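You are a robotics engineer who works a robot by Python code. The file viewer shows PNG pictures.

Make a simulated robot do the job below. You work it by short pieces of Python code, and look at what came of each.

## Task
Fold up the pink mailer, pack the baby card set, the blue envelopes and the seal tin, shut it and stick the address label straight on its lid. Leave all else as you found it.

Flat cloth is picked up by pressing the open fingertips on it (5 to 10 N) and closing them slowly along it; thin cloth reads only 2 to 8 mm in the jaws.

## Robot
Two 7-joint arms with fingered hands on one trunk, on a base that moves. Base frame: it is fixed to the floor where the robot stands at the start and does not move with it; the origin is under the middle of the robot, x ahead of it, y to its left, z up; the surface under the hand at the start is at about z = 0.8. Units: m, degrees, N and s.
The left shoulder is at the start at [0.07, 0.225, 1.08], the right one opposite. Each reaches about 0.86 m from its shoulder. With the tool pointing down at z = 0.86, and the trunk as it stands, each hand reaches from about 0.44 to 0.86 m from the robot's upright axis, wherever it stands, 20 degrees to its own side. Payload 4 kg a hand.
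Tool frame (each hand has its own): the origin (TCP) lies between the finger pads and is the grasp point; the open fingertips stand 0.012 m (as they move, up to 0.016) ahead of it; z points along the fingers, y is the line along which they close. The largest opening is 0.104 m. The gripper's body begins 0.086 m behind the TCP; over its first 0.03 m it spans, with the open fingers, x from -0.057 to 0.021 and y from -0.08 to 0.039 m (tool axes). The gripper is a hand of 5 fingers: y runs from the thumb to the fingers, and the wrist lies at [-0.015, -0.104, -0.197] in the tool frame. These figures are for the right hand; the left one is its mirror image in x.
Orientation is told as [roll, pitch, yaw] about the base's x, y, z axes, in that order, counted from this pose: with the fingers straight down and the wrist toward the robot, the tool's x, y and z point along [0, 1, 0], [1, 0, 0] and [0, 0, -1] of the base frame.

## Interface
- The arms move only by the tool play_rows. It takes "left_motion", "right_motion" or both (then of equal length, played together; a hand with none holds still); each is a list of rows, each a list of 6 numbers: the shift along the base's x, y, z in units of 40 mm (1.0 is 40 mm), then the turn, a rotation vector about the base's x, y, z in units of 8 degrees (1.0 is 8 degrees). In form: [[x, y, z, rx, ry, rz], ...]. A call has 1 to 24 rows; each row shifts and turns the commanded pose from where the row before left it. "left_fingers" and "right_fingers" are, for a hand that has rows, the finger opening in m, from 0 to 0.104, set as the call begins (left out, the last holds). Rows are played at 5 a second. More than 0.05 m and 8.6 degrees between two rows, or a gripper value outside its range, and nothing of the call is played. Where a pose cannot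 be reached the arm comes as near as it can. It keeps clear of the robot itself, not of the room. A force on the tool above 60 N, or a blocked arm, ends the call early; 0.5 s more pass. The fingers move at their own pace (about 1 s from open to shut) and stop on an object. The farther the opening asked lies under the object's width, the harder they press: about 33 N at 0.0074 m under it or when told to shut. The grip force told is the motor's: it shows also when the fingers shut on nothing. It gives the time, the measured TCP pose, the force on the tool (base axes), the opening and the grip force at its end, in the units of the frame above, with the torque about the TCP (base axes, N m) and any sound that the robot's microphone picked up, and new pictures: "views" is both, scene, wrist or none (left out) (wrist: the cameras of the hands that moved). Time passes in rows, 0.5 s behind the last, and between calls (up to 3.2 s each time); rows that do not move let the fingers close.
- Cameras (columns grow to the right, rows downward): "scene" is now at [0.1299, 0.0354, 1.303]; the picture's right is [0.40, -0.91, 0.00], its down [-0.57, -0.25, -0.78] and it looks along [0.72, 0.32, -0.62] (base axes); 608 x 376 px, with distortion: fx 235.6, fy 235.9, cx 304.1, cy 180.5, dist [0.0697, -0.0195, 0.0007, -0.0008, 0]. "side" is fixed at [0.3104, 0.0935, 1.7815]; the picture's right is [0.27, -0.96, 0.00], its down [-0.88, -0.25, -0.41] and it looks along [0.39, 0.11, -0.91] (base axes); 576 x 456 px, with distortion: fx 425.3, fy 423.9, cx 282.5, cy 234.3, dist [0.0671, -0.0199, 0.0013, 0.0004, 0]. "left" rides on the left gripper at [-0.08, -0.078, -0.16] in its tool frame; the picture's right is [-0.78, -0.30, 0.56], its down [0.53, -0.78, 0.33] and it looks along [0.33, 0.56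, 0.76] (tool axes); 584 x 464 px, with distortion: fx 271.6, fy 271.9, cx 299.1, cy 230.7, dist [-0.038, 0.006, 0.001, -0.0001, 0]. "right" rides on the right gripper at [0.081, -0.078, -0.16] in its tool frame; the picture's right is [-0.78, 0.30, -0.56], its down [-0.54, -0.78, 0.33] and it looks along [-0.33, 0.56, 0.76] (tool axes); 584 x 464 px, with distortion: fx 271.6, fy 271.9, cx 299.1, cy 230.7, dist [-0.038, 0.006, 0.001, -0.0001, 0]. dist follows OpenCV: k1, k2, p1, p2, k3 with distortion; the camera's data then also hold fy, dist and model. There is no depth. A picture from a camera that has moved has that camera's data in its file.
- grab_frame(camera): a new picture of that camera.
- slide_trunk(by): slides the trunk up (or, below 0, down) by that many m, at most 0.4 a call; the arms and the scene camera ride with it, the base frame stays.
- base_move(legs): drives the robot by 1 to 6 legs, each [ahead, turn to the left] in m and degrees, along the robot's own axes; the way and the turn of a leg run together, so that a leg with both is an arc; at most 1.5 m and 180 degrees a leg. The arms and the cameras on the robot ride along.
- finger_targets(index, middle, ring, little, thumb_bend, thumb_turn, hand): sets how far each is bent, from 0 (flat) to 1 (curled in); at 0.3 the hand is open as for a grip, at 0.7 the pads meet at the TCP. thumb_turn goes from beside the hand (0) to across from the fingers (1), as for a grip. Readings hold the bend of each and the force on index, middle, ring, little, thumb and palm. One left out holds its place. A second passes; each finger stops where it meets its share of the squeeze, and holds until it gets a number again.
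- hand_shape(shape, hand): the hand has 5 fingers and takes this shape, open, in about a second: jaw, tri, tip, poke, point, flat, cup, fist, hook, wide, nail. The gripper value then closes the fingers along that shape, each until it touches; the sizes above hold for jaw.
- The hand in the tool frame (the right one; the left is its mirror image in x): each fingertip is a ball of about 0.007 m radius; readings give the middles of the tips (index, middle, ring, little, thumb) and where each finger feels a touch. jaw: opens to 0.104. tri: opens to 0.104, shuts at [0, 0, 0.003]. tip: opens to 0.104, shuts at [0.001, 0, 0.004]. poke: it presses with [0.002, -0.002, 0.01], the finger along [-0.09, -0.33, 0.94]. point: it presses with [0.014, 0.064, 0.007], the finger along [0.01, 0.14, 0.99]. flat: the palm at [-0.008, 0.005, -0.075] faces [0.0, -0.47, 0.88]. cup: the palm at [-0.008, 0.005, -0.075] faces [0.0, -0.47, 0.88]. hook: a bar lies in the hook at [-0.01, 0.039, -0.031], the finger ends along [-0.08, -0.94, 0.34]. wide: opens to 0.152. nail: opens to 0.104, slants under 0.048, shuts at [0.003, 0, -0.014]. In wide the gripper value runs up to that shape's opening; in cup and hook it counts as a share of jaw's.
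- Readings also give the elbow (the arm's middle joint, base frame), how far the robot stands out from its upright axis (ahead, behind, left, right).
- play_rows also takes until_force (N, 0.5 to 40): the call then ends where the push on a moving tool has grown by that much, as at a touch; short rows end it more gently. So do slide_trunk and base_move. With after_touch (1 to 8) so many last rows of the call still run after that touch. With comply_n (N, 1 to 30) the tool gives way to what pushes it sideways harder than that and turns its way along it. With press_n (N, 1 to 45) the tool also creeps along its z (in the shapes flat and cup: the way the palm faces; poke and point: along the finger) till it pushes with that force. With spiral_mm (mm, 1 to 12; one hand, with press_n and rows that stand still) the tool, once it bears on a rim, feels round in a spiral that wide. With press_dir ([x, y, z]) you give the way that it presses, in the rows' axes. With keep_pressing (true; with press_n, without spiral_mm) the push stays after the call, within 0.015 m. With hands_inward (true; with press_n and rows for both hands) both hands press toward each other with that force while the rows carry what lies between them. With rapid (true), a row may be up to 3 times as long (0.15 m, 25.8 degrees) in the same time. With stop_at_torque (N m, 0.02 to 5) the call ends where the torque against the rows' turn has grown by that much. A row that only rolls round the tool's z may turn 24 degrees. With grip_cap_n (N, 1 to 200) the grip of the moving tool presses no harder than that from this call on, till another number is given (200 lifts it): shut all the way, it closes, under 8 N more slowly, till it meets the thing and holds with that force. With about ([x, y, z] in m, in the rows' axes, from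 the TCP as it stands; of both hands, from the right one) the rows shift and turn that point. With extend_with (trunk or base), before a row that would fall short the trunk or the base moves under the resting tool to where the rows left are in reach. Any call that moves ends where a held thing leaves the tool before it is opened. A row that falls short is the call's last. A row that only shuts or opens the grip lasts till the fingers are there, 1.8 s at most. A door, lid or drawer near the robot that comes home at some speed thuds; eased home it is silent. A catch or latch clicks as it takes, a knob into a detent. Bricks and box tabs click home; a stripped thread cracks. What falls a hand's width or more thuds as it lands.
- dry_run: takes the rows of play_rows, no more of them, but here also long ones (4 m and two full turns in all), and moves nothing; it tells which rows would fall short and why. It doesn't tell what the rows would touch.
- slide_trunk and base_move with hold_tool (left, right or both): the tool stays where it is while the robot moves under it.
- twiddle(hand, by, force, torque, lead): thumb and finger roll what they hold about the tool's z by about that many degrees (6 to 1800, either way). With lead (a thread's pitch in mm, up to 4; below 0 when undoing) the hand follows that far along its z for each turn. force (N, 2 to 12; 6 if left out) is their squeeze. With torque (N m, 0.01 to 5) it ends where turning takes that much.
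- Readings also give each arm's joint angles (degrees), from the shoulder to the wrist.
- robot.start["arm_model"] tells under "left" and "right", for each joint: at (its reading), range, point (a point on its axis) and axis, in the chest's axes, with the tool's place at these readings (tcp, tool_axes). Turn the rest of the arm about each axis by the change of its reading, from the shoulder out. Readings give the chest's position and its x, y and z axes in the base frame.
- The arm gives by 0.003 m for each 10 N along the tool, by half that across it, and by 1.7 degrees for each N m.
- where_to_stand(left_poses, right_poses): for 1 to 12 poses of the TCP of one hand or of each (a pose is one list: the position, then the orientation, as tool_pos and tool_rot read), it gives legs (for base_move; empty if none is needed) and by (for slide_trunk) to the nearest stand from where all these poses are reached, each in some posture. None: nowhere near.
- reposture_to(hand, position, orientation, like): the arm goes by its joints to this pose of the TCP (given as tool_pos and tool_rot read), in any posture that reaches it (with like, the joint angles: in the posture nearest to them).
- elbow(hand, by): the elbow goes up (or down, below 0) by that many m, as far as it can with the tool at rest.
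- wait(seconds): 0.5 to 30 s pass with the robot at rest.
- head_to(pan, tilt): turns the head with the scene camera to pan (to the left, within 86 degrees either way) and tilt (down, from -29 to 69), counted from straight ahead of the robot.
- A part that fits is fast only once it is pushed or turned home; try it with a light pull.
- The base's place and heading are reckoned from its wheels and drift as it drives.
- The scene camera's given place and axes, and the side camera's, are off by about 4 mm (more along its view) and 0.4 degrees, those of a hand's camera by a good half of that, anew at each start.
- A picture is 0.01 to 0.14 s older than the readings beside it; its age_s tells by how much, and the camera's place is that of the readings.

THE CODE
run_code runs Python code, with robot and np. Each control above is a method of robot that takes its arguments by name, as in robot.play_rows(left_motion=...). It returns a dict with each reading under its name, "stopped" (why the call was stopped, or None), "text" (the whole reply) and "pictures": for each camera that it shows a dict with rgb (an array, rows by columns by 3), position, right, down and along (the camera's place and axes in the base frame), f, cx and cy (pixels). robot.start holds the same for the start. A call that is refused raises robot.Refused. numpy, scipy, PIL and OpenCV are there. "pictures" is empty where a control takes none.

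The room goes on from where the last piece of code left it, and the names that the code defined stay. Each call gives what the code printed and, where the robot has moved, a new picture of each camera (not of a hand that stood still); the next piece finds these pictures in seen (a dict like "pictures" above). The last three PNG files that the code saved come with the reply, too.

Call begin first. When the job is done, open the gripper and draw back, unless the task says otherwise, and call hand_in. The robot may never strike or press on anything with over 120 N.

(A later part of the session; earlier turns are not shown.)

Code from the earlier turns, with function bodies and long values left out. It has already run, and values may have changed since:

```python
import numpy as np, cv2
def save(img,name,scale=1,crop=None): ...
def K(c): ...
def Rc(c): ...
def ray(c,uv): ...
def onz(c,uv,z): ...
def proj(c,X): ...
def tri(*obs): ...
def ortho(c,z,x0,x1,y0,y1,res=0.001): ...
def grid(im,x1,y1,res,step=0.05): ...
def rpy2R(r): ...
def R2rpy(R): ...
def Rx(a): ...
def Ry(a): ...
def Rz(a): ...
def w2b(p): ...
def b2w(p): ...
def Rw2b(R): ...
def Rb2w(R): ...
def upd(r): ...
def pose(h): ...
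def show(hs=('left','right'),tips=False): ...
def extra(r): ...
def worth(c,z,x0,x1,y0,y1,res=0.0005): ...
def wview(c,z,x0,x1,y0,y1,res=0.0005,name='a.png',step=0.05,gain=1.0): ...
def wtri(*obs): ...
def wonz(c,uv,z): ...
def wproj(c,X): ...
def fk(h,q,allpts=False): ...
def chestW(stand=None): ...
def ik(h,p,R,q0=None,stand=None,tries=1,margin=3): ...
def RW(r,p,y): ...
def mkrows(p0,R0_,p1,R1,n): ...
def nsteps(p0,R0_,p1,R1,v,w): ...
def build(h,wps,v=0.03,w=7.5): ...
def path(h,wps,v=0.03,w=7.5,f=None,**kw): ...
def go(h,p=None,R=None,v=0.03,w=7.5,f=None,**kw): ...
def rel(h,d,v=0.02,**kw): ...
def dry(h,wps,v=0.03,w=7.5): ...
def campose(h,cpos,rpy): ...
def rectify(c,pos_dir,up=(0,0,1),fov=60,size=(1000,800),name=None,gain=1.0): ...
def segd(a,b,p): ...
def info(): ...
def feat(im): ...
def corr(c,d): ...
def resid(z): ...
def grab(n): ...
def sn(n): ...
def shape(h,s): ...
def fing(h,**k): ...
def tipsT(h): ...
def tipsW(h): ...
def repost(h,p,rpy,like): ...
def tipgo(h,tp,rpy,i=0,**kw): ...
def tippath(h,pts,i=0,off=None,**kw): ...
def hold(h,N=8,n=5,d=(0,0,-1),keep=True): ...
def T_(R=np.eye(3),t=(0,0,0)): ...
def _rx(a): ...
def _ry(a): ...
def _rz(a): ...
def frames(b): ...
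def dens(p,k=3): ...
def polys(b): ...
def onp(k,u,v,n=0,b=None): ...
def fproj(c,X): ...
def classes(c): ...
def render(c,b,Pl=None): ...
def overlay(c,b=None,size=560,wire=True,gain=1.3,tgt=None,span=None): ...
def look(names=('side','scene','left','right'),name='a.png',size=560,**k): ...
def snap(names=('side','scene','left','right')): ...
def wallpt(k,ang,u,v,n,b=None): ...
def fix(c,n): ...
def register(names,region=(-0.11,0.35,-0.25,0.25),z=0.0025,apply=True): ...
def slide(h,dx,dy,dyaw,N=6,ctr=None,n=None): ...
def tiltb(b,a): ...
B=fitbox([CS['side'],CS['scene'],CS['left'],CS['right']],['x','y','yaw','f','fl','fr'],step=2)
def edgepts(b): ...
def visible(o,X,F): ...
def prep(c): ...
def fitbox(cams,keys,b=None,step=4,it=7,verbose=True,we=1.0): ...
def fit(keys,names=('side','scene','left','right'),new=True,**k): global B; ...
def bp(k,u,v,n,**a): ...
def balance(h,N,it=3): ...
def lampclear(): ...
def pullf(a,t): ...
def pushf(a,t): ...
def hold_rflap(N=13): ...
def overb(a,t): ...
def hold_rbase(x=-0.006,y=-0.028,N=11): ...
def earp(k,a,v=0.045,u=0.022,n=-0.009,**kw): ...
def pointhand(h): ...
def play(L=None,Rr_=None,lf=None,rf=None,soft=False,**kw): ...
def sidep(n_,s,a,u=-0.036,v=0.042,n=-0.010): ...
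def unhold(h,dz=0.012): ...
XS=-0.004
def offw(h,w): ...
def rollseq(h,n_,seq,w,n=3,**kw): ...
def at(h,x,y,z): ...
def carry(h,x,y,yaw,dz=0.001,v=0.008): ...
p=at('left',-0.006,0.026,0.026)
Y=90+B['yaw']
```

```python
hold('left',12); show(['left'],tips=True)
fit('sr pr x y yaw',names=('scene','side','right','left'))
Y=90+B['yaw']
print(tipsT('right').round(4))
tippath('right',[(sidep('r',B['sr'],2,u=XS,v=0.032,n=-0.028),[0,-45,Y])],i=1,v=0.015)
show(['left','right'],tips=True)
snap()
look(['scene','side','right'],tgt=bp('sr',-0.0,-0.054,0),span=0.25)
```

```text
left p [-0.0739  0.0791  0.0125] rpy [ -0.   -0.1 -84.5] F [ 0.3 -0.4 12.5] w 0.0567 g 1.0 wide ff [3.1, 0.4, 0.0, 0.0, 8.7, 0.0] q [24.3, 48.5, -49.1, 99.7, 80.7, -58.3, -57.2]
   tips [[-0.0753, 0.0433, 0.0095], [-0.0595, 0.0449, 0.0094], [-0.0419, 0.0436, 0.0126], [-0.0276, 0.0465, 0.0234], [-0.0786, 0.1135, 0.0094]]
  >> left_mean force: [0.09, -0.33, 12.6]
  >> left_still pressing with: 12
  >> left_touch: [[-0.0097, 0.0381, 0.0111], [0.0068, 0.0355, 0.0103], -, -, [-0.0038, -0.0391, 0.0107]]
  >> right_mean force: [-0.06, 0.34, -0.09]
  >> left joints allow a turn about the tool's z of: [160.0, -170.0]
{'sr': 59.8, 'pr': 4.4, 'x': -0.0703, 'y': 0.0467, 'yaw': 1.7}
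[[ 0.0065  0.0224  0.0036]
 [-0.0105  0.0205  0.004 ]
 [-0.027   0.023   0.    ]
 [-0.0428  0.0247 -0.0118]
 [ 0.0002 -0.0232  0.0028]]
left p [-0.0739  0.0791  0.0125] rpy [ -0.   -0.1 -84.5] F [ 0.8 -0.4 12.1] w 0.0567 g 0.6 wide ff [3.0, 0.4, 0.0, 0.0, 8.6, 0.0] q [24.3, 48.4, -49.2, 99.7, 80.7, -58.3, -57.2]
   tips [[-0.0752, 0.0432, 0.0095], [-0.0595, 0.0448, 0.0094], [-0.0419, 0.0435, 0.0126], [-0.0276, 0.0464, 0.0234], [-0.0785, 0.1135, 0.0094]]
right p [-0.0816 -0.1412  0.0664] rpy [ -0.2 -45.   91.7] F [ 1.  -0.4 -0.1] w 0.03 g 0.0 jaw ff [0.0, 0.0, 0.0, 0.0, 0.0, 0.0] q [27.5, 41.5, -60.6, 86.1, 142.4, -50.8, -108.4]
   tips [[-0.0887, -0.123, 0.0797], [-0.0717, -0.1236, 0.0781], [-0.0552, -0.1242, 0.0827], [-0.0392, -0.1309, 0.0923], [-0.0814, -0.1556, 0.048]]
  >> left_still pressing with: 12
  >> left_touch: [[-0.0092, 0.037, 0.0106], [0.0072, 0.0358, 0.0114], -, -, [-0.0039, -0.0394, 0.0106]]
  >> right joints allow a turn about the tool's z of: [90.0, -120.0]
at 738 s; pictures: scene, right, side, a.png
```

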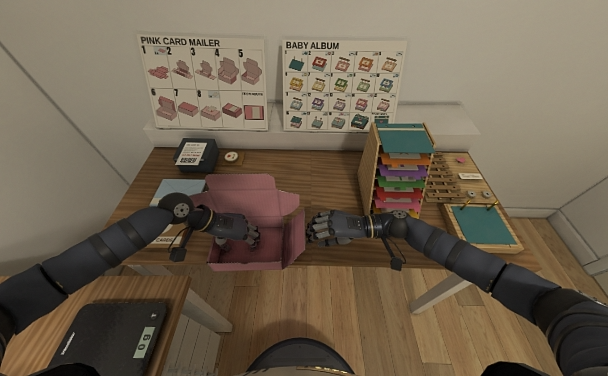

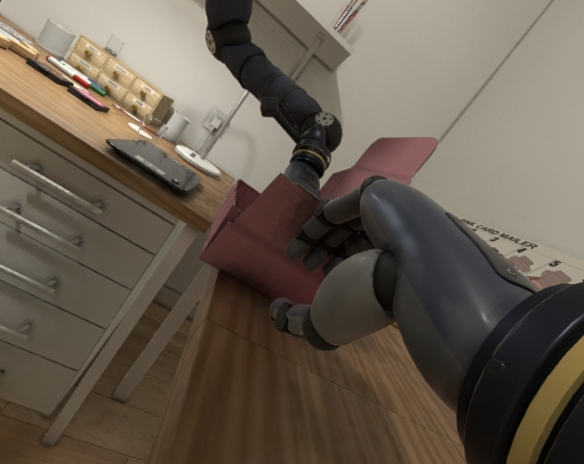

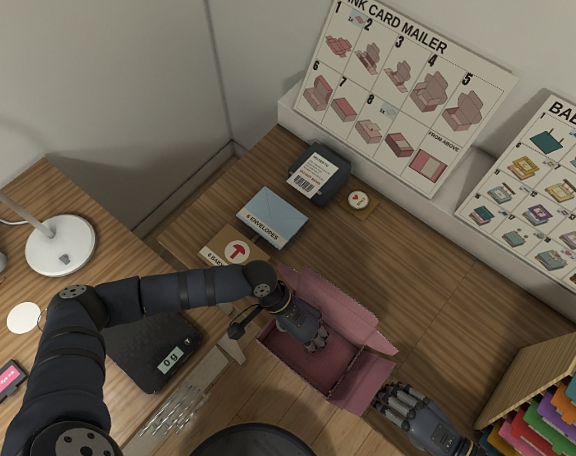

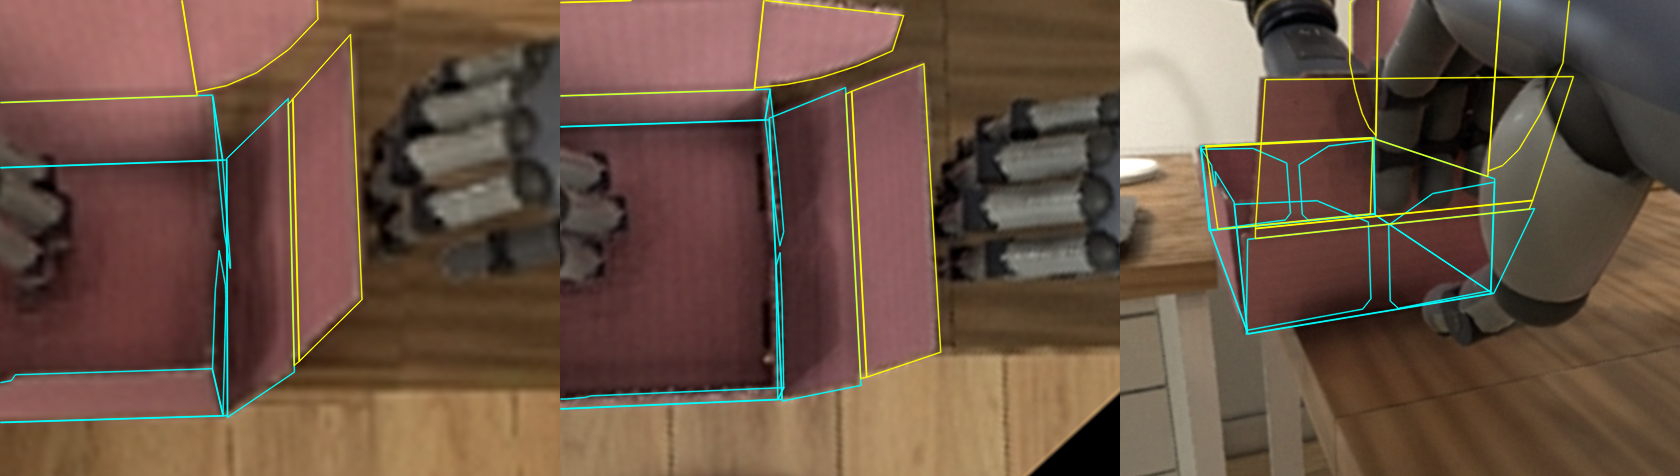

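```python
seq=[(60,4,-45),(68,5,-42),(80,7,-38),(90,10,-34),(91,25,-30)]
tippath('right',[(sidep('r',s,a,u=XS,v=0.037,n=-0.009),[0,pt,Y],3) for s,a,pt in seq],i=1)
show(['left','right'])
B['sr']=90;B['pr']=B['ir']=13
fit('sr pr ir',names=('scene','side','right','left'))
look(['scene','side','left'],tgt=bp('sr',-0.0,-0.054,0),span=0.25)
```

```text
left p [-0.0739  0.0791  0.0125] rpy [ -0.   -0.1 -84.5] F [-0.6 -0.3 11.9] w 0.0566 g 0.7 wide ff [3.3, 0.4, 0.1, 0.1, 8.2, 0.1] q [24.4, 48.5, -49.1, 99.9, 80.7, -58.4, -57.0]
right p [-0.0822 -0.0581  0.103 ] rpy [ -0.2 -29.9  91.6] F [-0.9 -0.1  1. ] w 0.03 g 0.0 jaw ff [0.1, 0.6, 0.1, 0.0, 0.0, 0.0] q [51.0, 38.1, -84.3, 100.0, 120.0, -27.6, -72.3]
  >> left_still pressing with: 12
  >> left_touch: [[-0.0087, 0.0368, 0.0109], [0.0076, 0.0364, 0.0108], -, -, [-0.0043, -0.0393, 0.0114]]
  >> right_touch: [-, [-0.0124, 0.0406, 0.0015], -, -, -]
  >> right joints allow a turn about the tool's z of: [20.0, -160.0]
{'sr': 91.7, 'pr': 11.6, 'ir': 12.9}
at 741 s; pictures: scene, right, side, a.png
```

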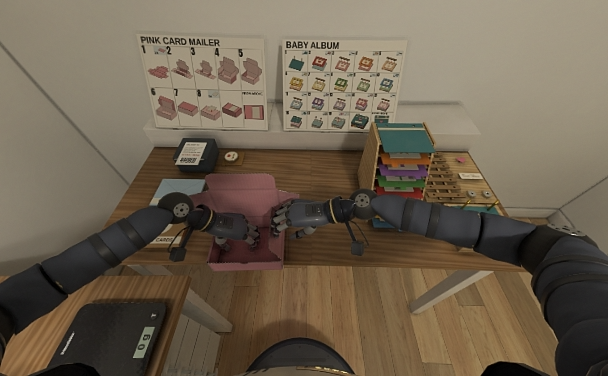

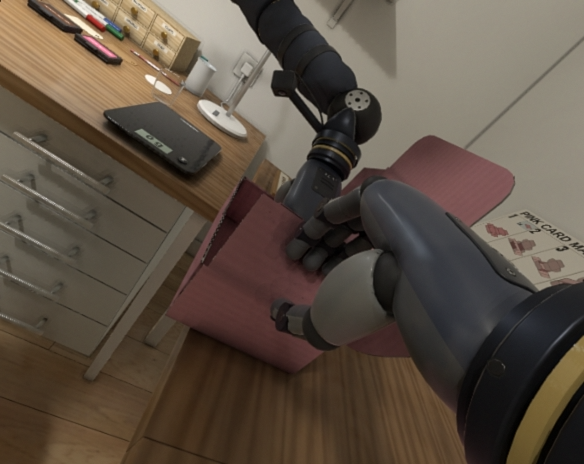

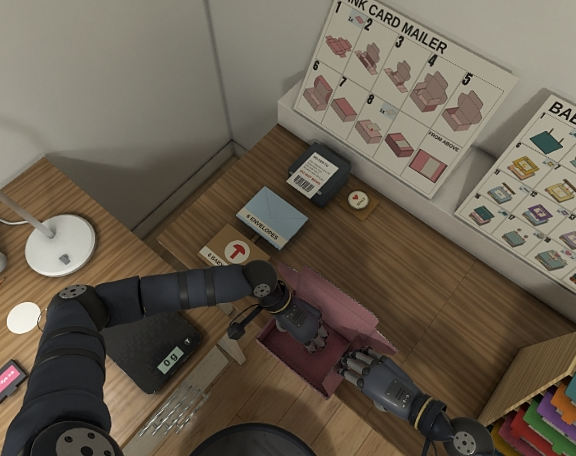

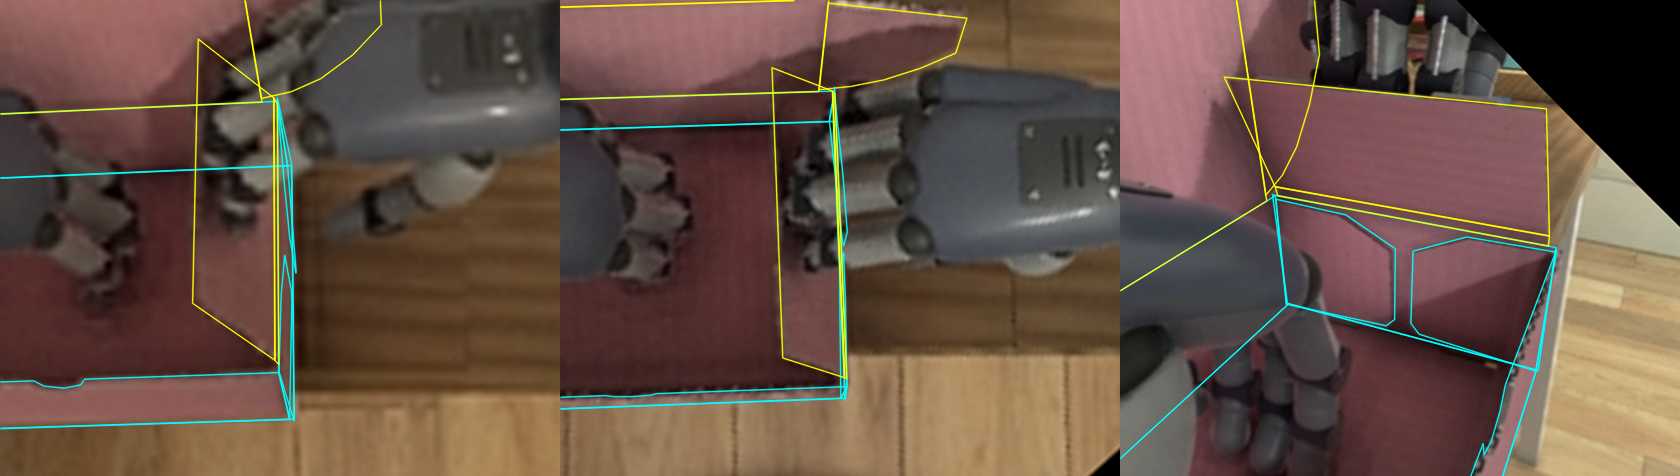

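```python
seq=[(91,40,-26),(91,52,-23)]
tippath('right',[(sidep('r',s,a,u=XS,v=0.037,n=-0.009),[0,pt,Y],3) for s,a,pt in seq],i=1)
rollseq('right','r',[(66,.037,-20),(80,.038,-16),(94,.038,-12)],0.052)
show(['left','right'])
B['sr']=90;B['pr']=B['ir']=47
fit('sr pr ir',names=('scene','side','right','left'))
look(['scene','side','left'],tgt=bp('sr',-0.0,-0.054,0),span=0.25)
```

```text
left p [-0.074   0.079   0.0125] rpy [  0.1   0.  -84.6] F [-0.3  0.6 12.1] w 0.0566 g 1.0 wide ff [3.2, 0.3, 0.0, 0.0, 8.2, 0.0] q [24.4, 48.5, -49.1, 99.9, 80.7, -58.4, -57.1]
right p [-0.0835 -0.04    0.074 ] rpy [  0.  -12.4  91.7] F [ 0.6 -0.6  1.5] w 0.0515 g 0.0 jaw ff [0.0, 1.1, 0.1, 0.0, 0.0, 0.0] q [71.4, 27.7, -107.8, 99.6, 94.3, -21.2, -33.0]
  >> left_still pressing with: 12
  >> left_touch: [[-0.0089, 0.0368, 0.0111], [0.0056, 0.0363, 0.0116], -, -, [-0.0033, -0.0401, 0.0109]]
  >> right_touch: [-, [-0.0093, 0.0322, 0.0118], -, -, -]
  >> right joints allow a turn about the tool's z of: [0.0, -160.0]
{'sr': 90.9, 'pr': 76.1, 'ir': 47.0}
at 745 s; pictures: scene, right, side, a.png
```

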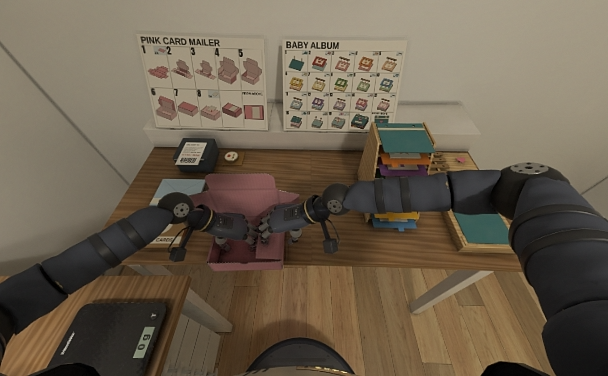

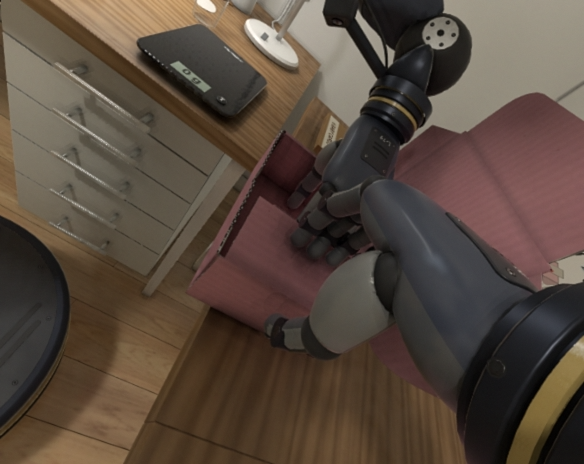

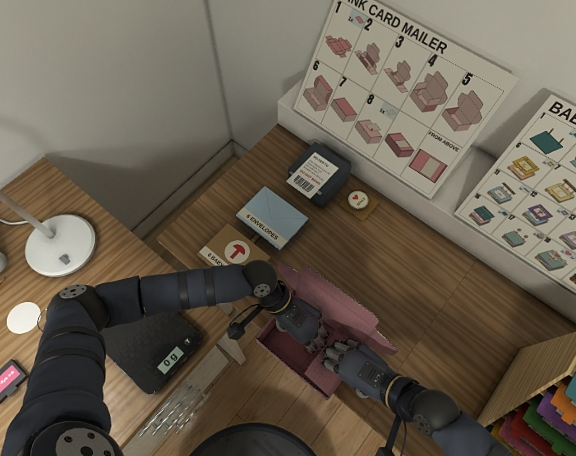

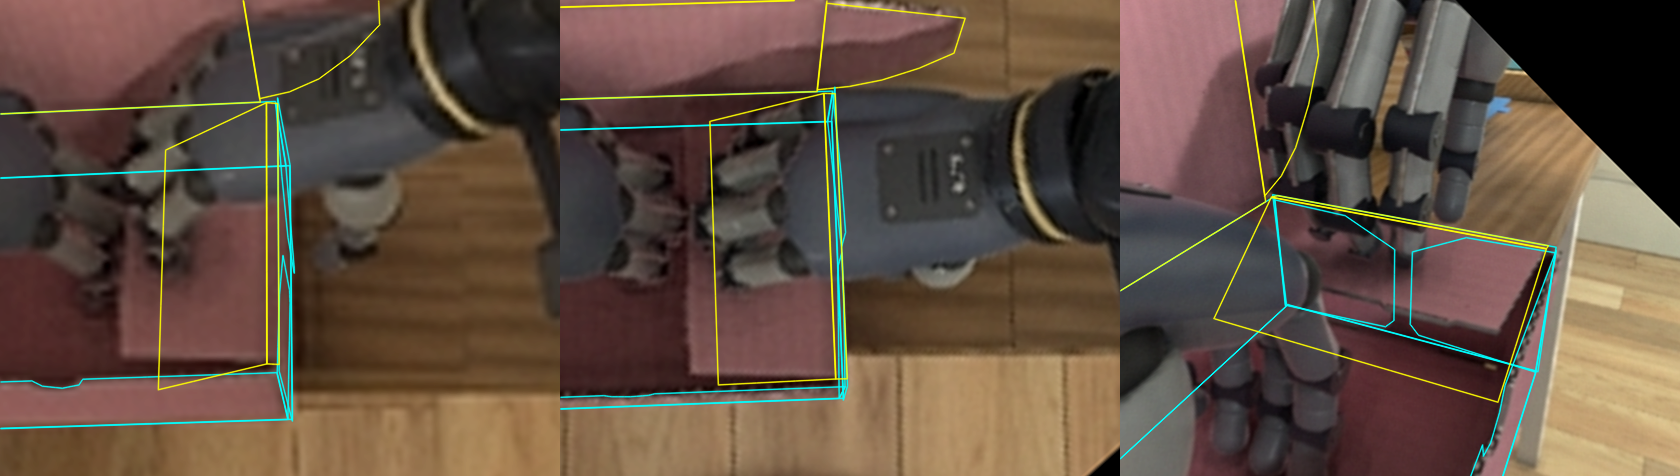

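```python
B['pr']=B['ir']=47; B['sr']=90.5
upd(robot.elbow(hand='right',by=-0.08)); show(['right'])
rollseq('right','r',[(108,.039,-8)],0.052)
rollseq('right','r',[(121,.040,-5),(134,.040,-3)],0.037,n=4)
show(['left','right'],tips=True)
B['pr']=B['ir']=67
snap()
look(['scene','side','left'],tgt=bp('sr',-0.0,-0.054,0),span=0.25)
```

```text
right p [-0.0841 -0.0388  0.0744] rpy [ -0.  -12.3  91.7] F [-0.7  0.6  1.2] w 0.0524 g 0.1 jaw ff [0.0, 0.9, 0.0, 0.1, 0.0, 0.0] q [51.6, 29.1, -82.3, 99.5, 80.9, -39.8, -34.5]
  >> left_still pressing with: 12
  >> left_touch: [[-0.0089, 0.037, 0.0103], [0.0067, 0.0358, 0.0104], -, -, [-0.0041, -0.0391, 0.0115]]
  >> right_touch: [-, [-0.0086, 0.033, 0.0115], -, -, -]
STOPPED: stopped in row 8 (right hand): the held thing left the tool; the commanded pose is now the measured one
left p [-0.0744  0.082   0.0133] rpy [  0.1  -0.1 -84.5] F [ 0.7  1.9 11.9] w 0.0579 g 0.5 wide ff [4.4, 0.8, 0.0, 0.0, 7.1, 0.0] q [24.3, 48.6, -49.0, 99.8, 80.9, -58.3, -57.3]
right p [-0.0833 -0.0323  0.0523] rpy [ 0.1 -3.3 91.7] F [0.5 0.8 0.7] w 0.0371 g 0.1 jaw ff [0.0, 0.7, 0.0, 0.0, 0.1, 0.1] q [54.2, 23.7, -85.8, 96.4, 72.5, -45.9, -25.1]
  >> left_still pressing with: 12
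  >> left_touch: [[-0.0092, 0.0355, 0.0112], [0.0098, 0.0354, 0.0108], -, -, [-0.0032, -0.0433, 0.0111]]
  >> right_touch: [-, [-0.012, 0.0249, 0.0116], -, -, -]
  >> right joints allow a turn about the tool's z of: [130.0, -160.0]
  >> stopped in row 8 (right hand): the held thing left the tool; the commanded pose is now the measured one
chest [-0.4917 -0.1001  0.4693] head 0.5 elbows [-0.319  0.366  0.267] [-0.165 -0.436  0.292]
lamp clearance 0.219
Traceback (most recent call last):
  File "code74", line 6, in rollseq
    return tippath(h,[(sidep(n_,90.5,a,u=XS,v=v,n=-0.009),[0,pt,sg*90+B['yaw']],n) for a,v,pt in seq],off=offw(h,w),f=w,**kw)
  File "code17", line 10, in tippath
    return path(h,wps,**kw)
  File "code8", line 27, in path
    return play(L=rows,lf=f,**kw) if h=='left' else play(Rr_=rows,rf=f,**kw)
                                                    ~~~~^^^^^^^^^^^^^^^^^^^^
  File "code64", line 17, in play
    show(); info(); raise RuntimeError('move fell short')
                    ^^^^^^^^^^^^^^^^^^^^^^^^^^^^^^^^^^^^^
RuntimeError: move fell short
at 750 s; pictures: scene, right, side
```

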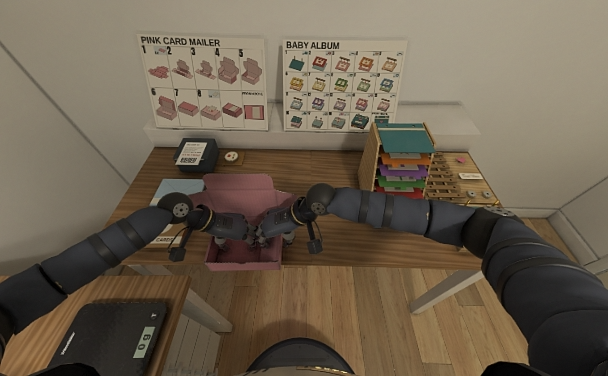

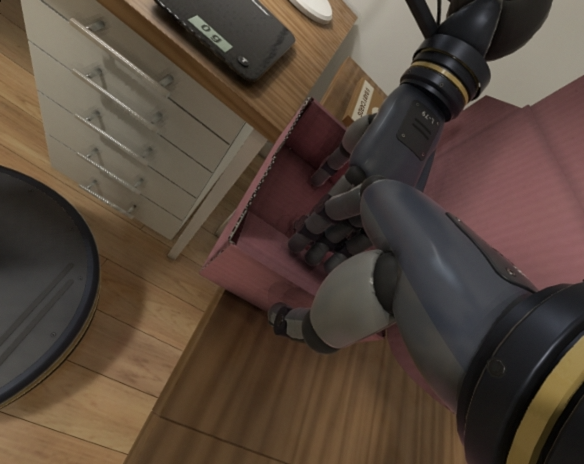

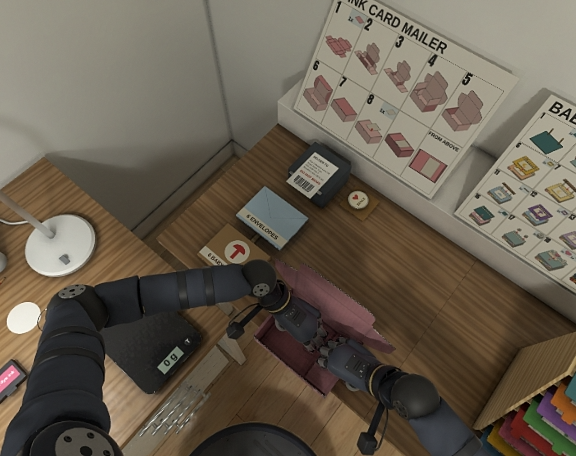

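```python
B['pr']=B['ir']=66; B['y']+=0.005
fit('x y yaw',names=('scene','side','right','left'))
look(['scene','side','left','right'],tgt=bp('sr',-0.0,-0.04,0),span=0.25)
look(['scene','side','left','right'],name='b.png',tgt=bp('sr',-0.0,-0.04,0),span=0.25,wire=False)
show(['left','right'],tips=True)
```

```text
{'x': -0.0705, 'y': 0.054, 'yaw': 1.6}
STOPPED: stopped in row 8 (right hand): the held thing left the tool; the commanded pose is now the measured one
left p [-0.0744  0.082   0.0133] rpy [  0.1  -0.1 -84.5] F [ 0.7  1.9 11.9] w 0.0579 g 0.5 wide ff [4.4, 0.8, 0.0, 0.0, 7.1, 0.0] q [24.3, 48.6, -49.0, 99.8, 80.9, -58.3, -57.3]
   tips [[-0.0761, 0.0481, 0.0103], [-0.0591, 0.0462, 0.0102], [-0.0424, 0.0464, 0.0134], [-0.0281, 0.0494, 0.0242], [-0.0763, 0.1206, 0.0099]]
right p [-0.0833 -0.0323  0.0523] rpy [ 0.1 -3.3 91.7] F [0.5 0.8 0.7] w 0.0371 g 0.1 jaw ff [0.0, 0.7, 0.0, 0.0, 0.1, 0.1] q [54.2, 23.7, -85.8, 96.4, 72.5, -45.9, -25.1]
   tips [[-0.09, -0.005, 0.0507], [-0.0726, -0.005, 0.0502], [-0.0573, -0.0037, 0.0534], [-0.0415, -0.0035, 0.0662], [-0.0828, -0.058, 0.0477]]
  >> left_still pressing with: 12
  >> left_touch: [[-0.0092, 0.0355, 0.0112], [0.0098, 0.0354, 0.0108], -, -, [-0.0032, -0.0433, 0.0111]]
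  >> right_touch: [-, [-0.012, 0.0249, 0.0116], -, -, -]
  >> right joints allow a turn about the tool's z of: [130.0, -160.0]
  >> stopped in row 8 (right hand): the held thing left the tool; the commanded pose is now the measured one
at 750 s; pictures: a.png, b.png
```

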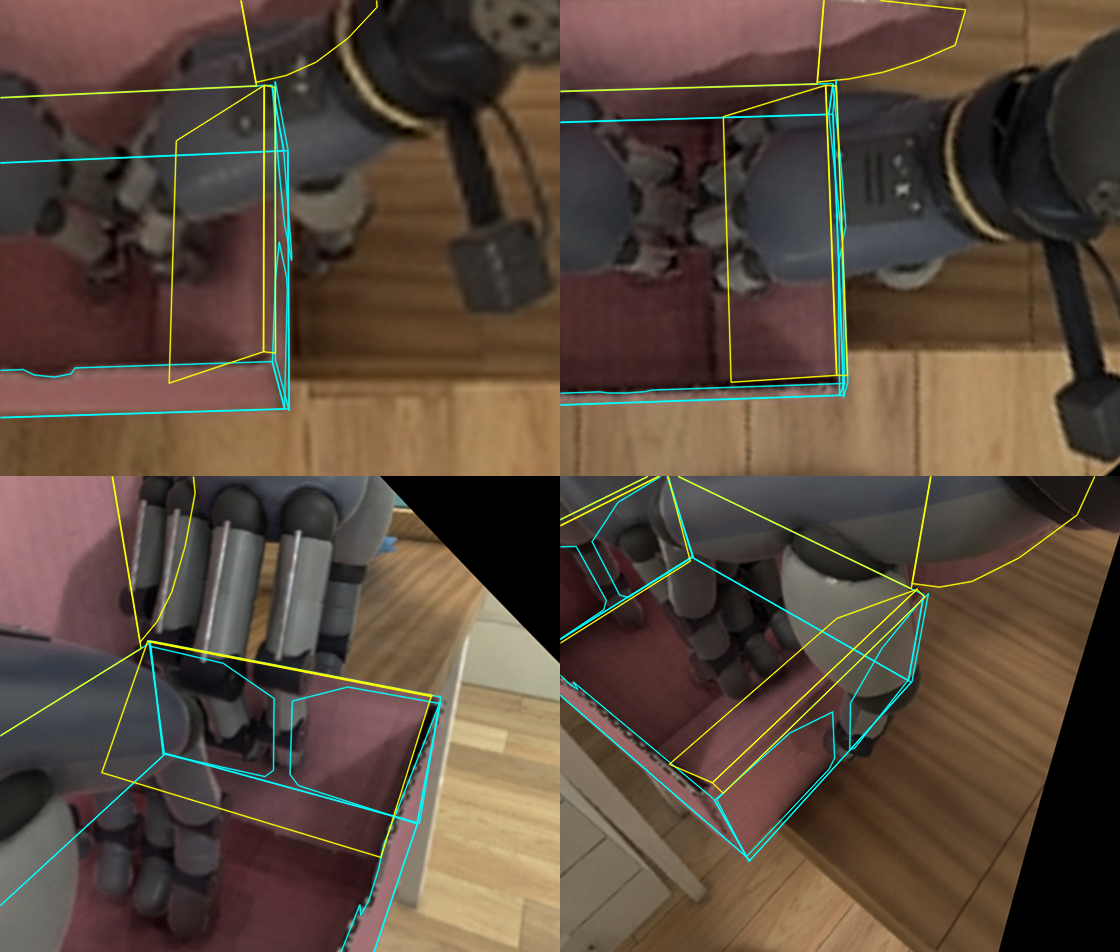

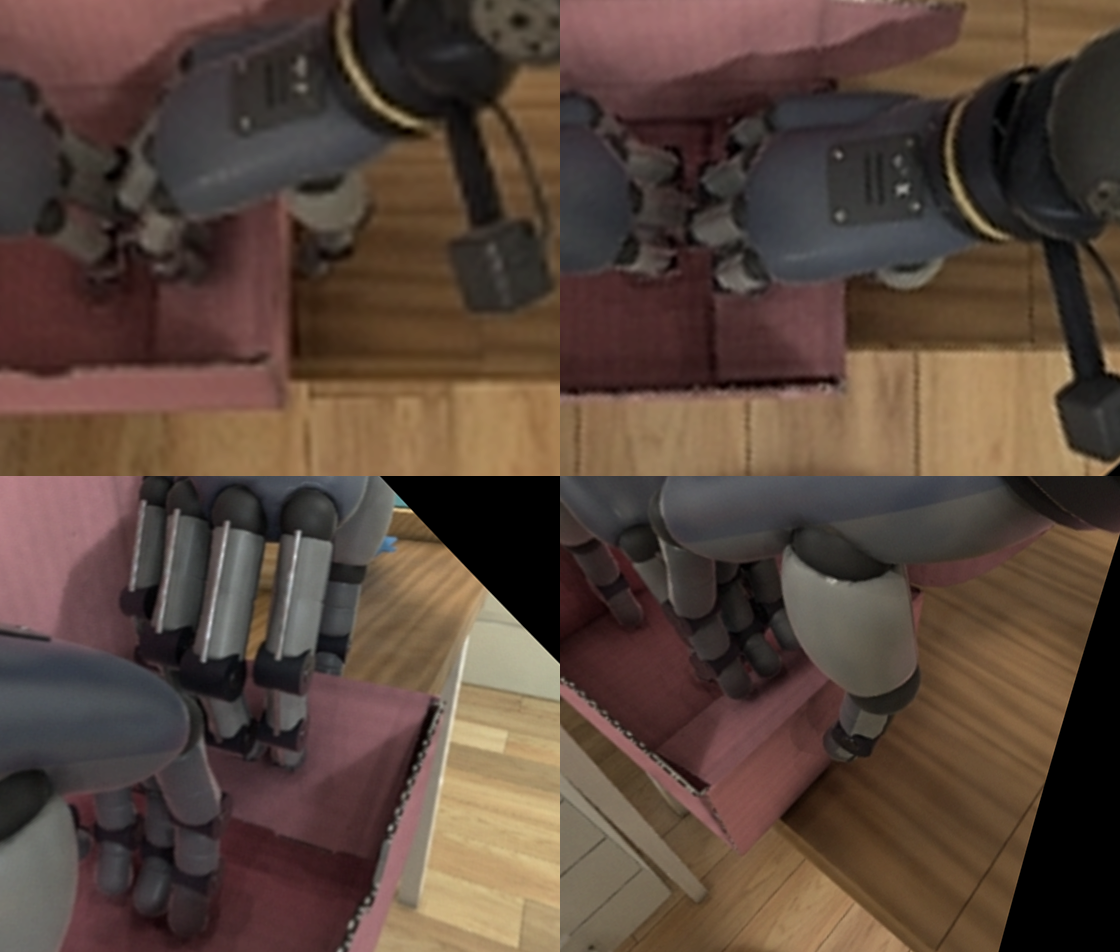

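```python
def loc(p): return (np.linalg.inv(frames(B)['base'])@np.r_[p,1])[:3]
print('outer wall',loc(bp('sr',0,-0.03,0,sr=90.5)).round(4))
for a,v,pt in [(132,.040,-3),(140,.041,-2),(148,.041,-1),(155,.042,0)]:
    yf=loc(sidep('r',90.5,a,u=XS,v=v,n=-0.009))
    w=round(float(yf[1]+0.1085-0.0144),4)
    print(a,yf.round(4),w)
    rollseq('right','r',[(a,v,pt)],w,n=4,soft=True)
    show(['right'])
B['pr']=B['ir']=77
fit('x y yaw',names=('scene','side','right','left'))
look(['scene','side','left','right'],tgt=bp('sr',-0.0,-0.04,0),span=0.25)
show(['left','right'],tips=True)
```

```text
outer wall [-0.     -0.0957  0.03  ]
132 [-0.004  -0.0551  0.0457] 0.039
right p [-0.0857 -0.0278  0.052 ] rpy [ 0.1 -3.3 91.7] F [ 0.3 -0.4 -0.1] w 0.0386 g 0.0 jaw ff [0.1, 0.7, 0.0, 0.0, 0.0, 0.1] q [54.1, 23.2, -85.9, 96.2, 72.0, -45.8, -24.6]
  >> left_still pressing with: 12
  >> left_touch: [[-0.0091, 0.0351, 0.0115], [0.0085, 0.0356, 0.0104], -, -, [-0.0028, -0.0441, 0.0111]]
  >> right_touch: [-, [-0.0092, 0.0253, 0.0121], -, -, -]
  >> right joints allow a turn about the tool's z of: [130.0, -160.0]
140 [-0.004  -0.0575  0.0398] 0.0366
right p [-0.0816 -0.0303  0.0471] rpy [ 0.  -2.1 91.3] F [0.3 1.2 0.6] w 0.0367 g 0.1 jaw ff [0.2, 1.1, 0.1, 0.0, 0.0, 0.1] q [54.2, 22.8, -86.2, 95.4, 71.4, -46.4, -24.2]
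  >> left_still pressing with: 12
  >> left_touch: [[-0.0093, 0.0357, 0.0106], [0.0085, 0.0359, 0.0108], -, -, [-0.0033, -0.0439, 0.0107]]
  >> right_touch: [-, [-0.0115, 0.0241, 0.0122], -, -, -]
  >> right joints allow a turn about the tool's z of: [130.0, -160.0]
148 [-0.004  -0.0613  0.0351] 0.0328
right p [-0.0862 -0.0318  0.0416] rpy [-0.2 -0.6 91.9] F [0.3 0.8 2. ] w 0.0305 g 0.0 jaw ff [0.7, 0.7, 0.0, 0.0, 0.0, 0.0] q [54.2, 22.3, -86.9, 95.1, 70.2, -47.1, -23.7]
  >> left_still pressing with: 12
  >> left_touch: [[-0.0091, 0.0349, 0.0111], [0.0082, 0.0352, 0.0111], -, -, [-0.0027, -0.0441, 0.011]]
  >> right_touch: [[0.0059, 0.0189, 0.0083], [-0.0118, 0.0188, 0.0074], -, -, -]
  >> right joints allow a turn about the tool's z of: [130.0, -160.0]
155 [-0.004  -0.0647  0.0306] 0.0294
right p [-0.084  -0.031   0.0378] rpy [ 0.3 -0.2 91.5] F [-0.6  1.6  0.9] w 0.0279 g 0.1 jaw ff [0.8, 0.7, 0.1, 0.0, 0.1, 0.1] q [54.0, 21.9, -86.9, 94.0, 70.5, -47.3, -23.8]
  >> left_still pressing with: 12
  >> left_touch: [[-0.0088, 0.0353, 0.011], [0.0093, 0.0355, 0.0107], -, -, [-0.0032, -0.0437, 0.011]]
  >> right_touch: [[0.0062, 0.0165, 0.0075], [-0.0106, 0.0162, 0.0074], -, -, -]
  >> right joints allow a turn about the tool's z of: [130.0, -160.0]
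{'x': -0.0706, 'y': 0.0542, 'yaw': 1.2}
left p [-0.0743  0.0818  0.0133] rpy [  0.1  -0.1 -84.6] F [ 0.4  3.  11.5] w 0.0581 g 0.7 wide ff [4.5, 0.6, 0.0, 0.0, 7.0, 0.1] q [24.3, 48.6, -49.0, 99.8, 80.9, -58.3, -57.3]
   tips [[-0.0761, 0.0479, 0.0103], [-0.0591, 0.046, 0.0102], [-0.0424, 0.0462, 0.0134], [-0.0281, 0.0491, 0.0242], [-0.0762, 0.1204, 0.0099]]
right p [-0.084  -0.031   0.0378] rpy [ 0.3 -0.2 91.5] F [-0.6  1.6  0.9] w 0.0279 g 0.1 jaw ff [0.8, 0.7, 0.1, 0.0, 0.1, 0.1] q [54.0, 21.9, -86.9, 94.0, 70.5, -47.3, -23.8]
   tips [[-0.0905, -0.0105, 0.0337], [-0.0735, -0.0099, 0.0342], [-0.058, -0.0083, 0.038], [-0.0412, -0.0058, 0.0493], [-0.0831, -0.0532, 0.0348]]
  >> left_still pressing with: 12
  >> left_touch: [[-0.0088, 0.0353, 0.011], [0.0093, 0.0355, 0.0107], -, -, [-0.0032, -0.0437, 0.011]]
  >> right_touch: [[0.0062, 0.0165, 0.0075], [-0.0106, 0.0162, 0.0074], -, -, -]
  >> right joints allow a turn about the tool's z of: [130.0, -160.0]
at 755 s; pictures: scene, right, side, a.png
```

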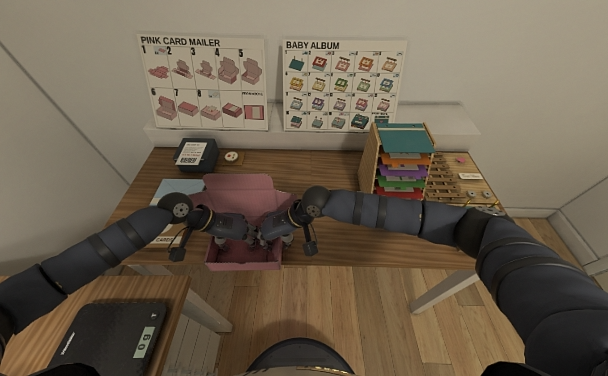

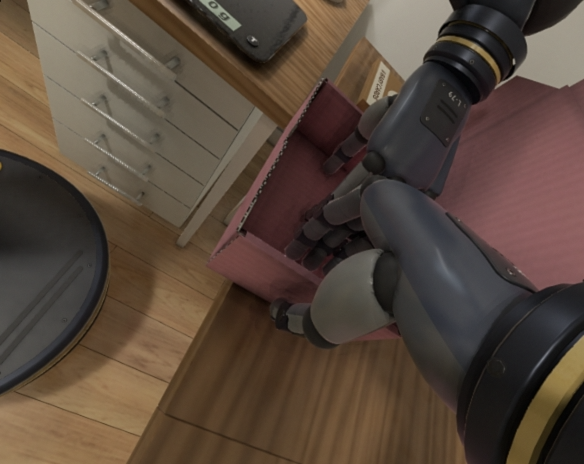

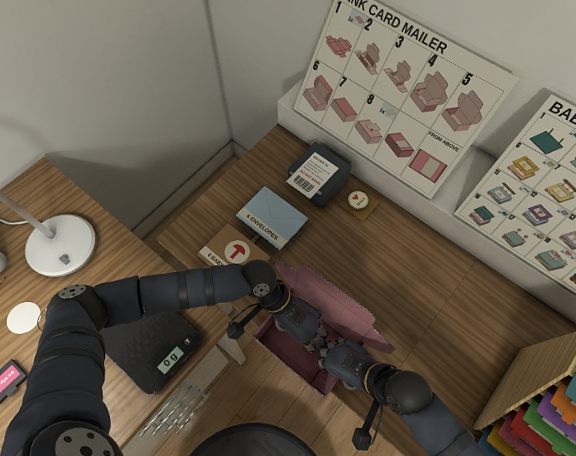

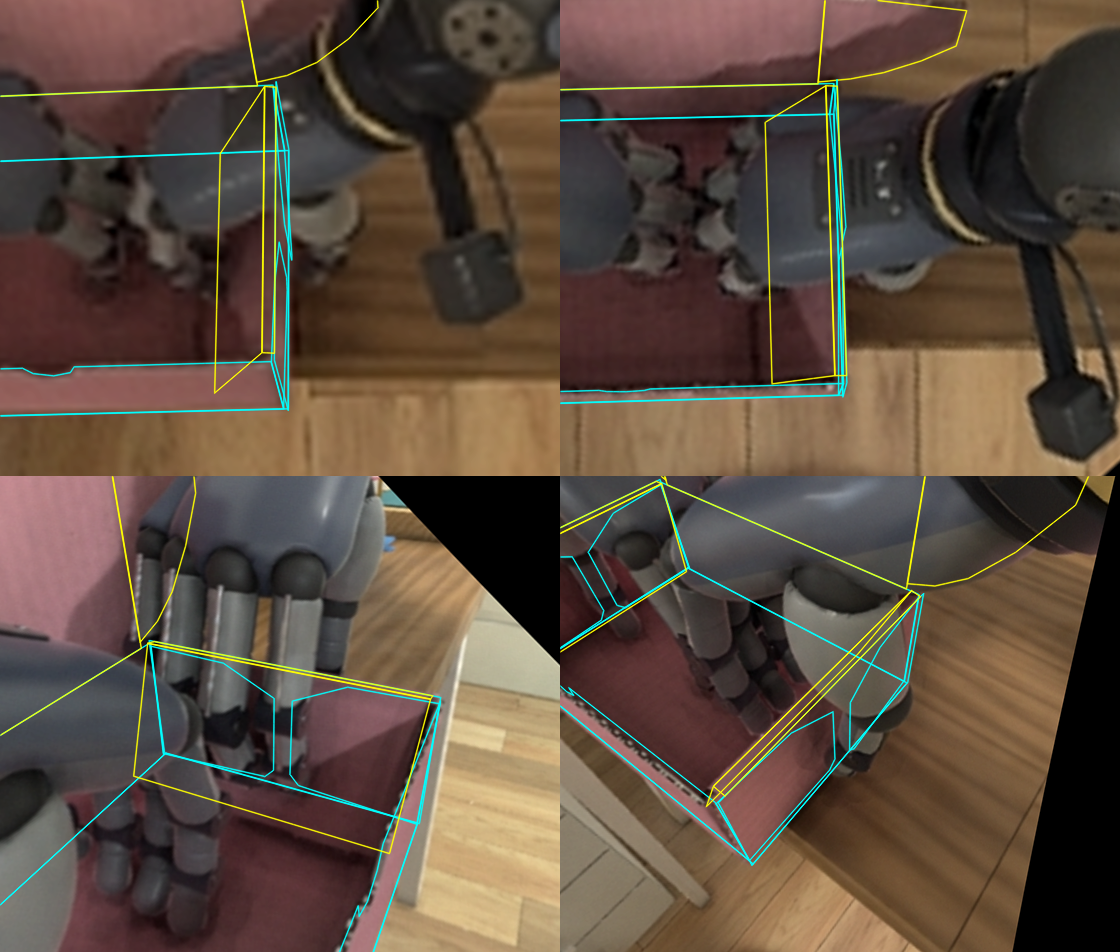

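```python
Y=90+B['yaw']
go('right',at('right',XS-0.008,-0.0865,0.027),[0,0,Y],v=0.003,f=0.026,soft=True); show(['right'])
go('right',at('right',XS-0.008,-0.0865,0.0175),[0,0,Y],v=0.003,soft=True); show(['left','right'],tips=True)
B['pr']=B['ir']=80
snap()
look(['scene','side','left','right'],tgt=bp('sr',-0.0,-0.04,0),span=0.22,wire=False)
```

```text
right p [-0.0817 -0.0341  0.0253] rpy [-0.1  0.2 91. ] F [0.4 0.5 0.6] w 0.0247 g 0.0 jaw ff [0.6, 0.6, 0.1, 0.0, 0.0, 0.0] q [53.2, 21.6, -87.4, 92.8, 69.2, -46.3, -23.9]
  >> left_still pressing with: 12
  >> left_touch: [[-0.0088, 0.0351, 0.0113], [0.0089, 0.0356, 0.0106], -, -, [-0.0033, -0.0438, 0.0111]]
  >> right_touch: [[0.0054, 0.0143, 0.0059], [-0.0102, 0.014, 0.0058], -, -, -]
  >> right joints allow a turn about the tool's z of: [120.0, -160.0]
left p [-0.0742  0.0821  0.0133] rpy [ -0.   -0.1 -84.6] F [ 0.8  2.8 12.1] w 0.0576 g 0.9 wide ff [4.0, 1.4, 0.0, 0.0, 7.3, 0.1] q [24.3, 48.6, -49.0, 99.7, 80.9, -58.3, -57.2]
   tips [[-0.0768, 0.0489, 0.0101], [-0.0601, 0.0466, 0.0106], [-0.0423, 0.0465, 0.0134], [-0.028, 0.0494, 0.0242], [-0.0761, 0.1207, 0.0099]]
right p [-0.0795 -0.034   0.0188] rpy [-0.1  0.1 91.1] F [-2.8 -1.3  1. ] w 0.0252 g 0.1 jaw ff [0.4, 0.4, 0.0, 0.1, 0.0, 0.0] q [52.7, 21.1, -87.5, 91.3, 69.5, -45.6, -25.2]
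   tips [[-0.0857, -0.014, 0.0149], [-0.0685, -0.0136, 0.0147], [-0.0528, -0.0135, 0.0188], [-0.0366, -0.0116, 0.031], [-0.0795, -0.0555, 0.0157]]
  >> left_still pressing with: 12
  >> left_touch: [[-0.0084, 0.0341, 0.0114], [0.0043, 0.0626, -0.0374], -, -, [-0.0035, -0.0435, 0.0108]]
  >> right_touch: [[0.0064, 0.0139, 0.0056], [-0.0171, 0.0532, -0.0325], -, -, -]
  >> right joints allow a turn about the tool's z of: [120.0, -150.0]
at 757 s; pictures: scene, right, side, a.png
```

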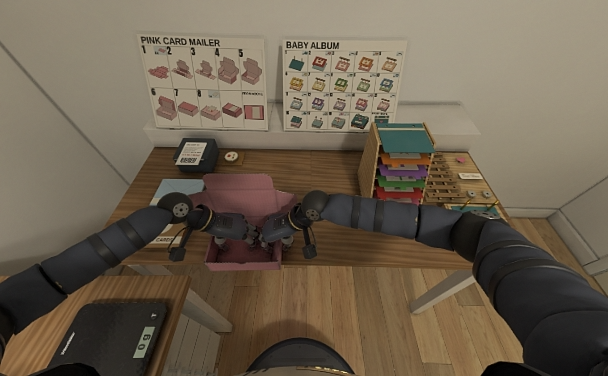

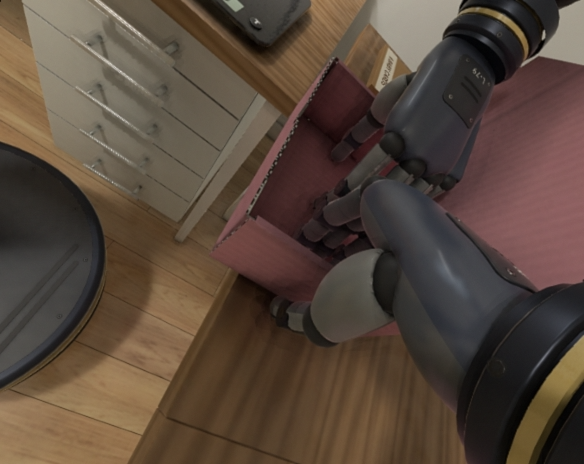

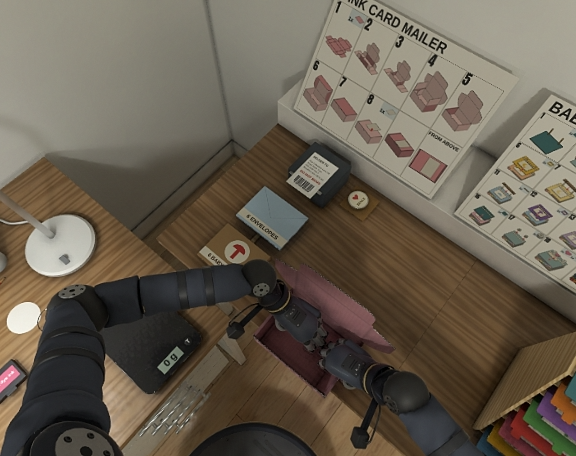

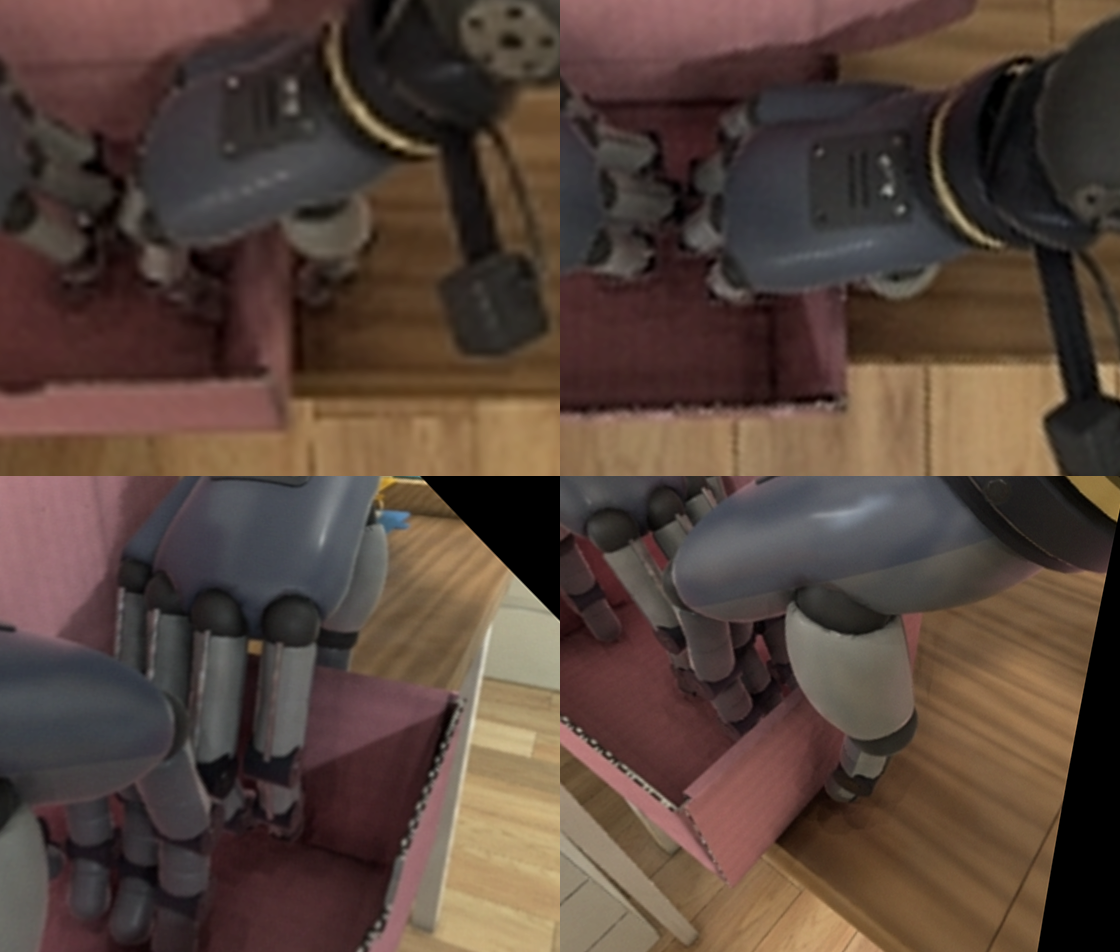

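```python
go('right',at('right',XS-0.008,-0.0905,0.0175),[0,0,Y],v=0.0012,f=0.012,grip_cap_n=8,soft=True); show(['right'])
Z=[[0.]*6]
r=play(Rr_=Z*6,rf=0.0,grip_cap_n=12,comply_n=2,soft=True); show(['right'])
r=play(Rr_=Z*6,rf=0.0,grip_cap_n=18,comply_n=2,soft=True); show(['left','right'],tips=True)
snap()
look(['scene','side','left','right'],tgt=bp('sr',-0.0,-0.04,0),span=0.22,wire=False)
```

```text
right p [-0.0807 -0.0344  0.0175] rpy [-0.3 -0.2 91.4] F [-0.1  2.2  0.7] w 0.0202 g 7.8 jaw ff [4.4, 1.1, 2.0, 0.0, 4.7, 0.0] q [52.4, 21.5, -87.4, 91.4, 70.1, -45.3, -26.2]
  >> left_still pressing with: 12
  >> left_touch: [[-0.0096, 0.0351, 0.0107], [0.007, 0.0353, 0.0111], -, -, [-0.0034, -0.0435, 0.0116]]
  >> right_touch: [[0.0051, 0.0129, 0.0051], [-0.0111, 0.0113, 0.0046], [-0.0286, 0.0107, 0.0009], -, [-0.0002, -0.0093, 0.0022]]
  >> right joints allow a turn about the tool's z of: [120.0, -150.0]
right p [-0.081  -0.0346  0.0175] rpy [-0.2 -0.2 91.3] F [0.7 1.4 2.4] w 0.0184 g 11.7 jaw ff [6.7, 2.5, 1.8, 0.0, 9.7, 0.0] q [52.5, 21.4, -87.4, 91.4, 70.2, -45.4, -26.2]
  >> left_mean force: [1.19, 2.38, 12.42]
  >> left_still pressing with: 12
  >> left_touch: [[-0.0087, 0.0349, 0.0113], [0.0067, 0.0349, 0.0109], -, -, [-0.0024, -0.0429, 0.0113]]
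  >> right_mean force: [1.36, 1.23, 2.35]
  >> right_touch: [[0.0049, 0.012, 0.0048], [-0.0105, 0.0119, 0.0049], [-0.0289, 0.011, 0.0019], -, [0.0005, -0.0083, 0.0025]]
  >> right joints allow a turn about the tool's z of: [120.0, -150.0]
left p [-0.0742  0.0817  0.0133] rpy [ -0.   -0.1 -84.7] F [-0.3  3.  11.9] w 0.058 g 0.7 wide ff [5.0, 0.8, 0.0, 0.0, 6.4, 0.0] q [24.3, 48.6, -49.0, 99.8, 80.9, -58.4, -57.3]
   tips [[-0.0775, 0.0481, 0.011], [-0.0602, 0.0462, 0.0106], [-0.0424, 0.0461, 0.0134], [-0.0281, 0.0489, 0.0242], [-0.0761, 0.1203, 0.0099]]
right p [-0.0804 -0.0388  0.0172] rpy [-0.  -0.1 91.1] F [ 1.6 -3.7 -0.1] w 0.0136 g 18.1 jaw ff [7.1, 1.6, 0.3, 0.0, 13.2, 0.0] q [52.4, 21.8, -87.4, 91.6, 70.2, -45.5, -26.2]
   tips [[-0.0861, -0.0273, 0.0142], [-0.07, -0.0256, 0.0138], [-0.0542, -0.025, 0.0178], [-0.0387, -0.0251, 0.0289], [-0.0802, -0.0487, 0.0162]]
  >> left_mean force: [1.07, 2.87, 12.64]
  >> left_still pressing with: 12
  >> left_touch: [[-0.0094, 0.0344, 0.0114], [0.0077, 0.0351, 0.0118], -, -, [-0.0031, -0.0436, 0.0113]]
  >> right_mean force: [-0.45, -3.0, 0.63]
  >> right_touch: [[0.0059, 0.0083, 0.0047], [-0.0108, 0.0071, 0.0036], [-0.0273, 0.007, 0.0004], -, [0.0003, -0.0051, 0.0009]]
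  >> right joints allow a turn about the tool's z of: [120.0, -150.0]
at 762 s; pictures: scene, right, side, a.png
```

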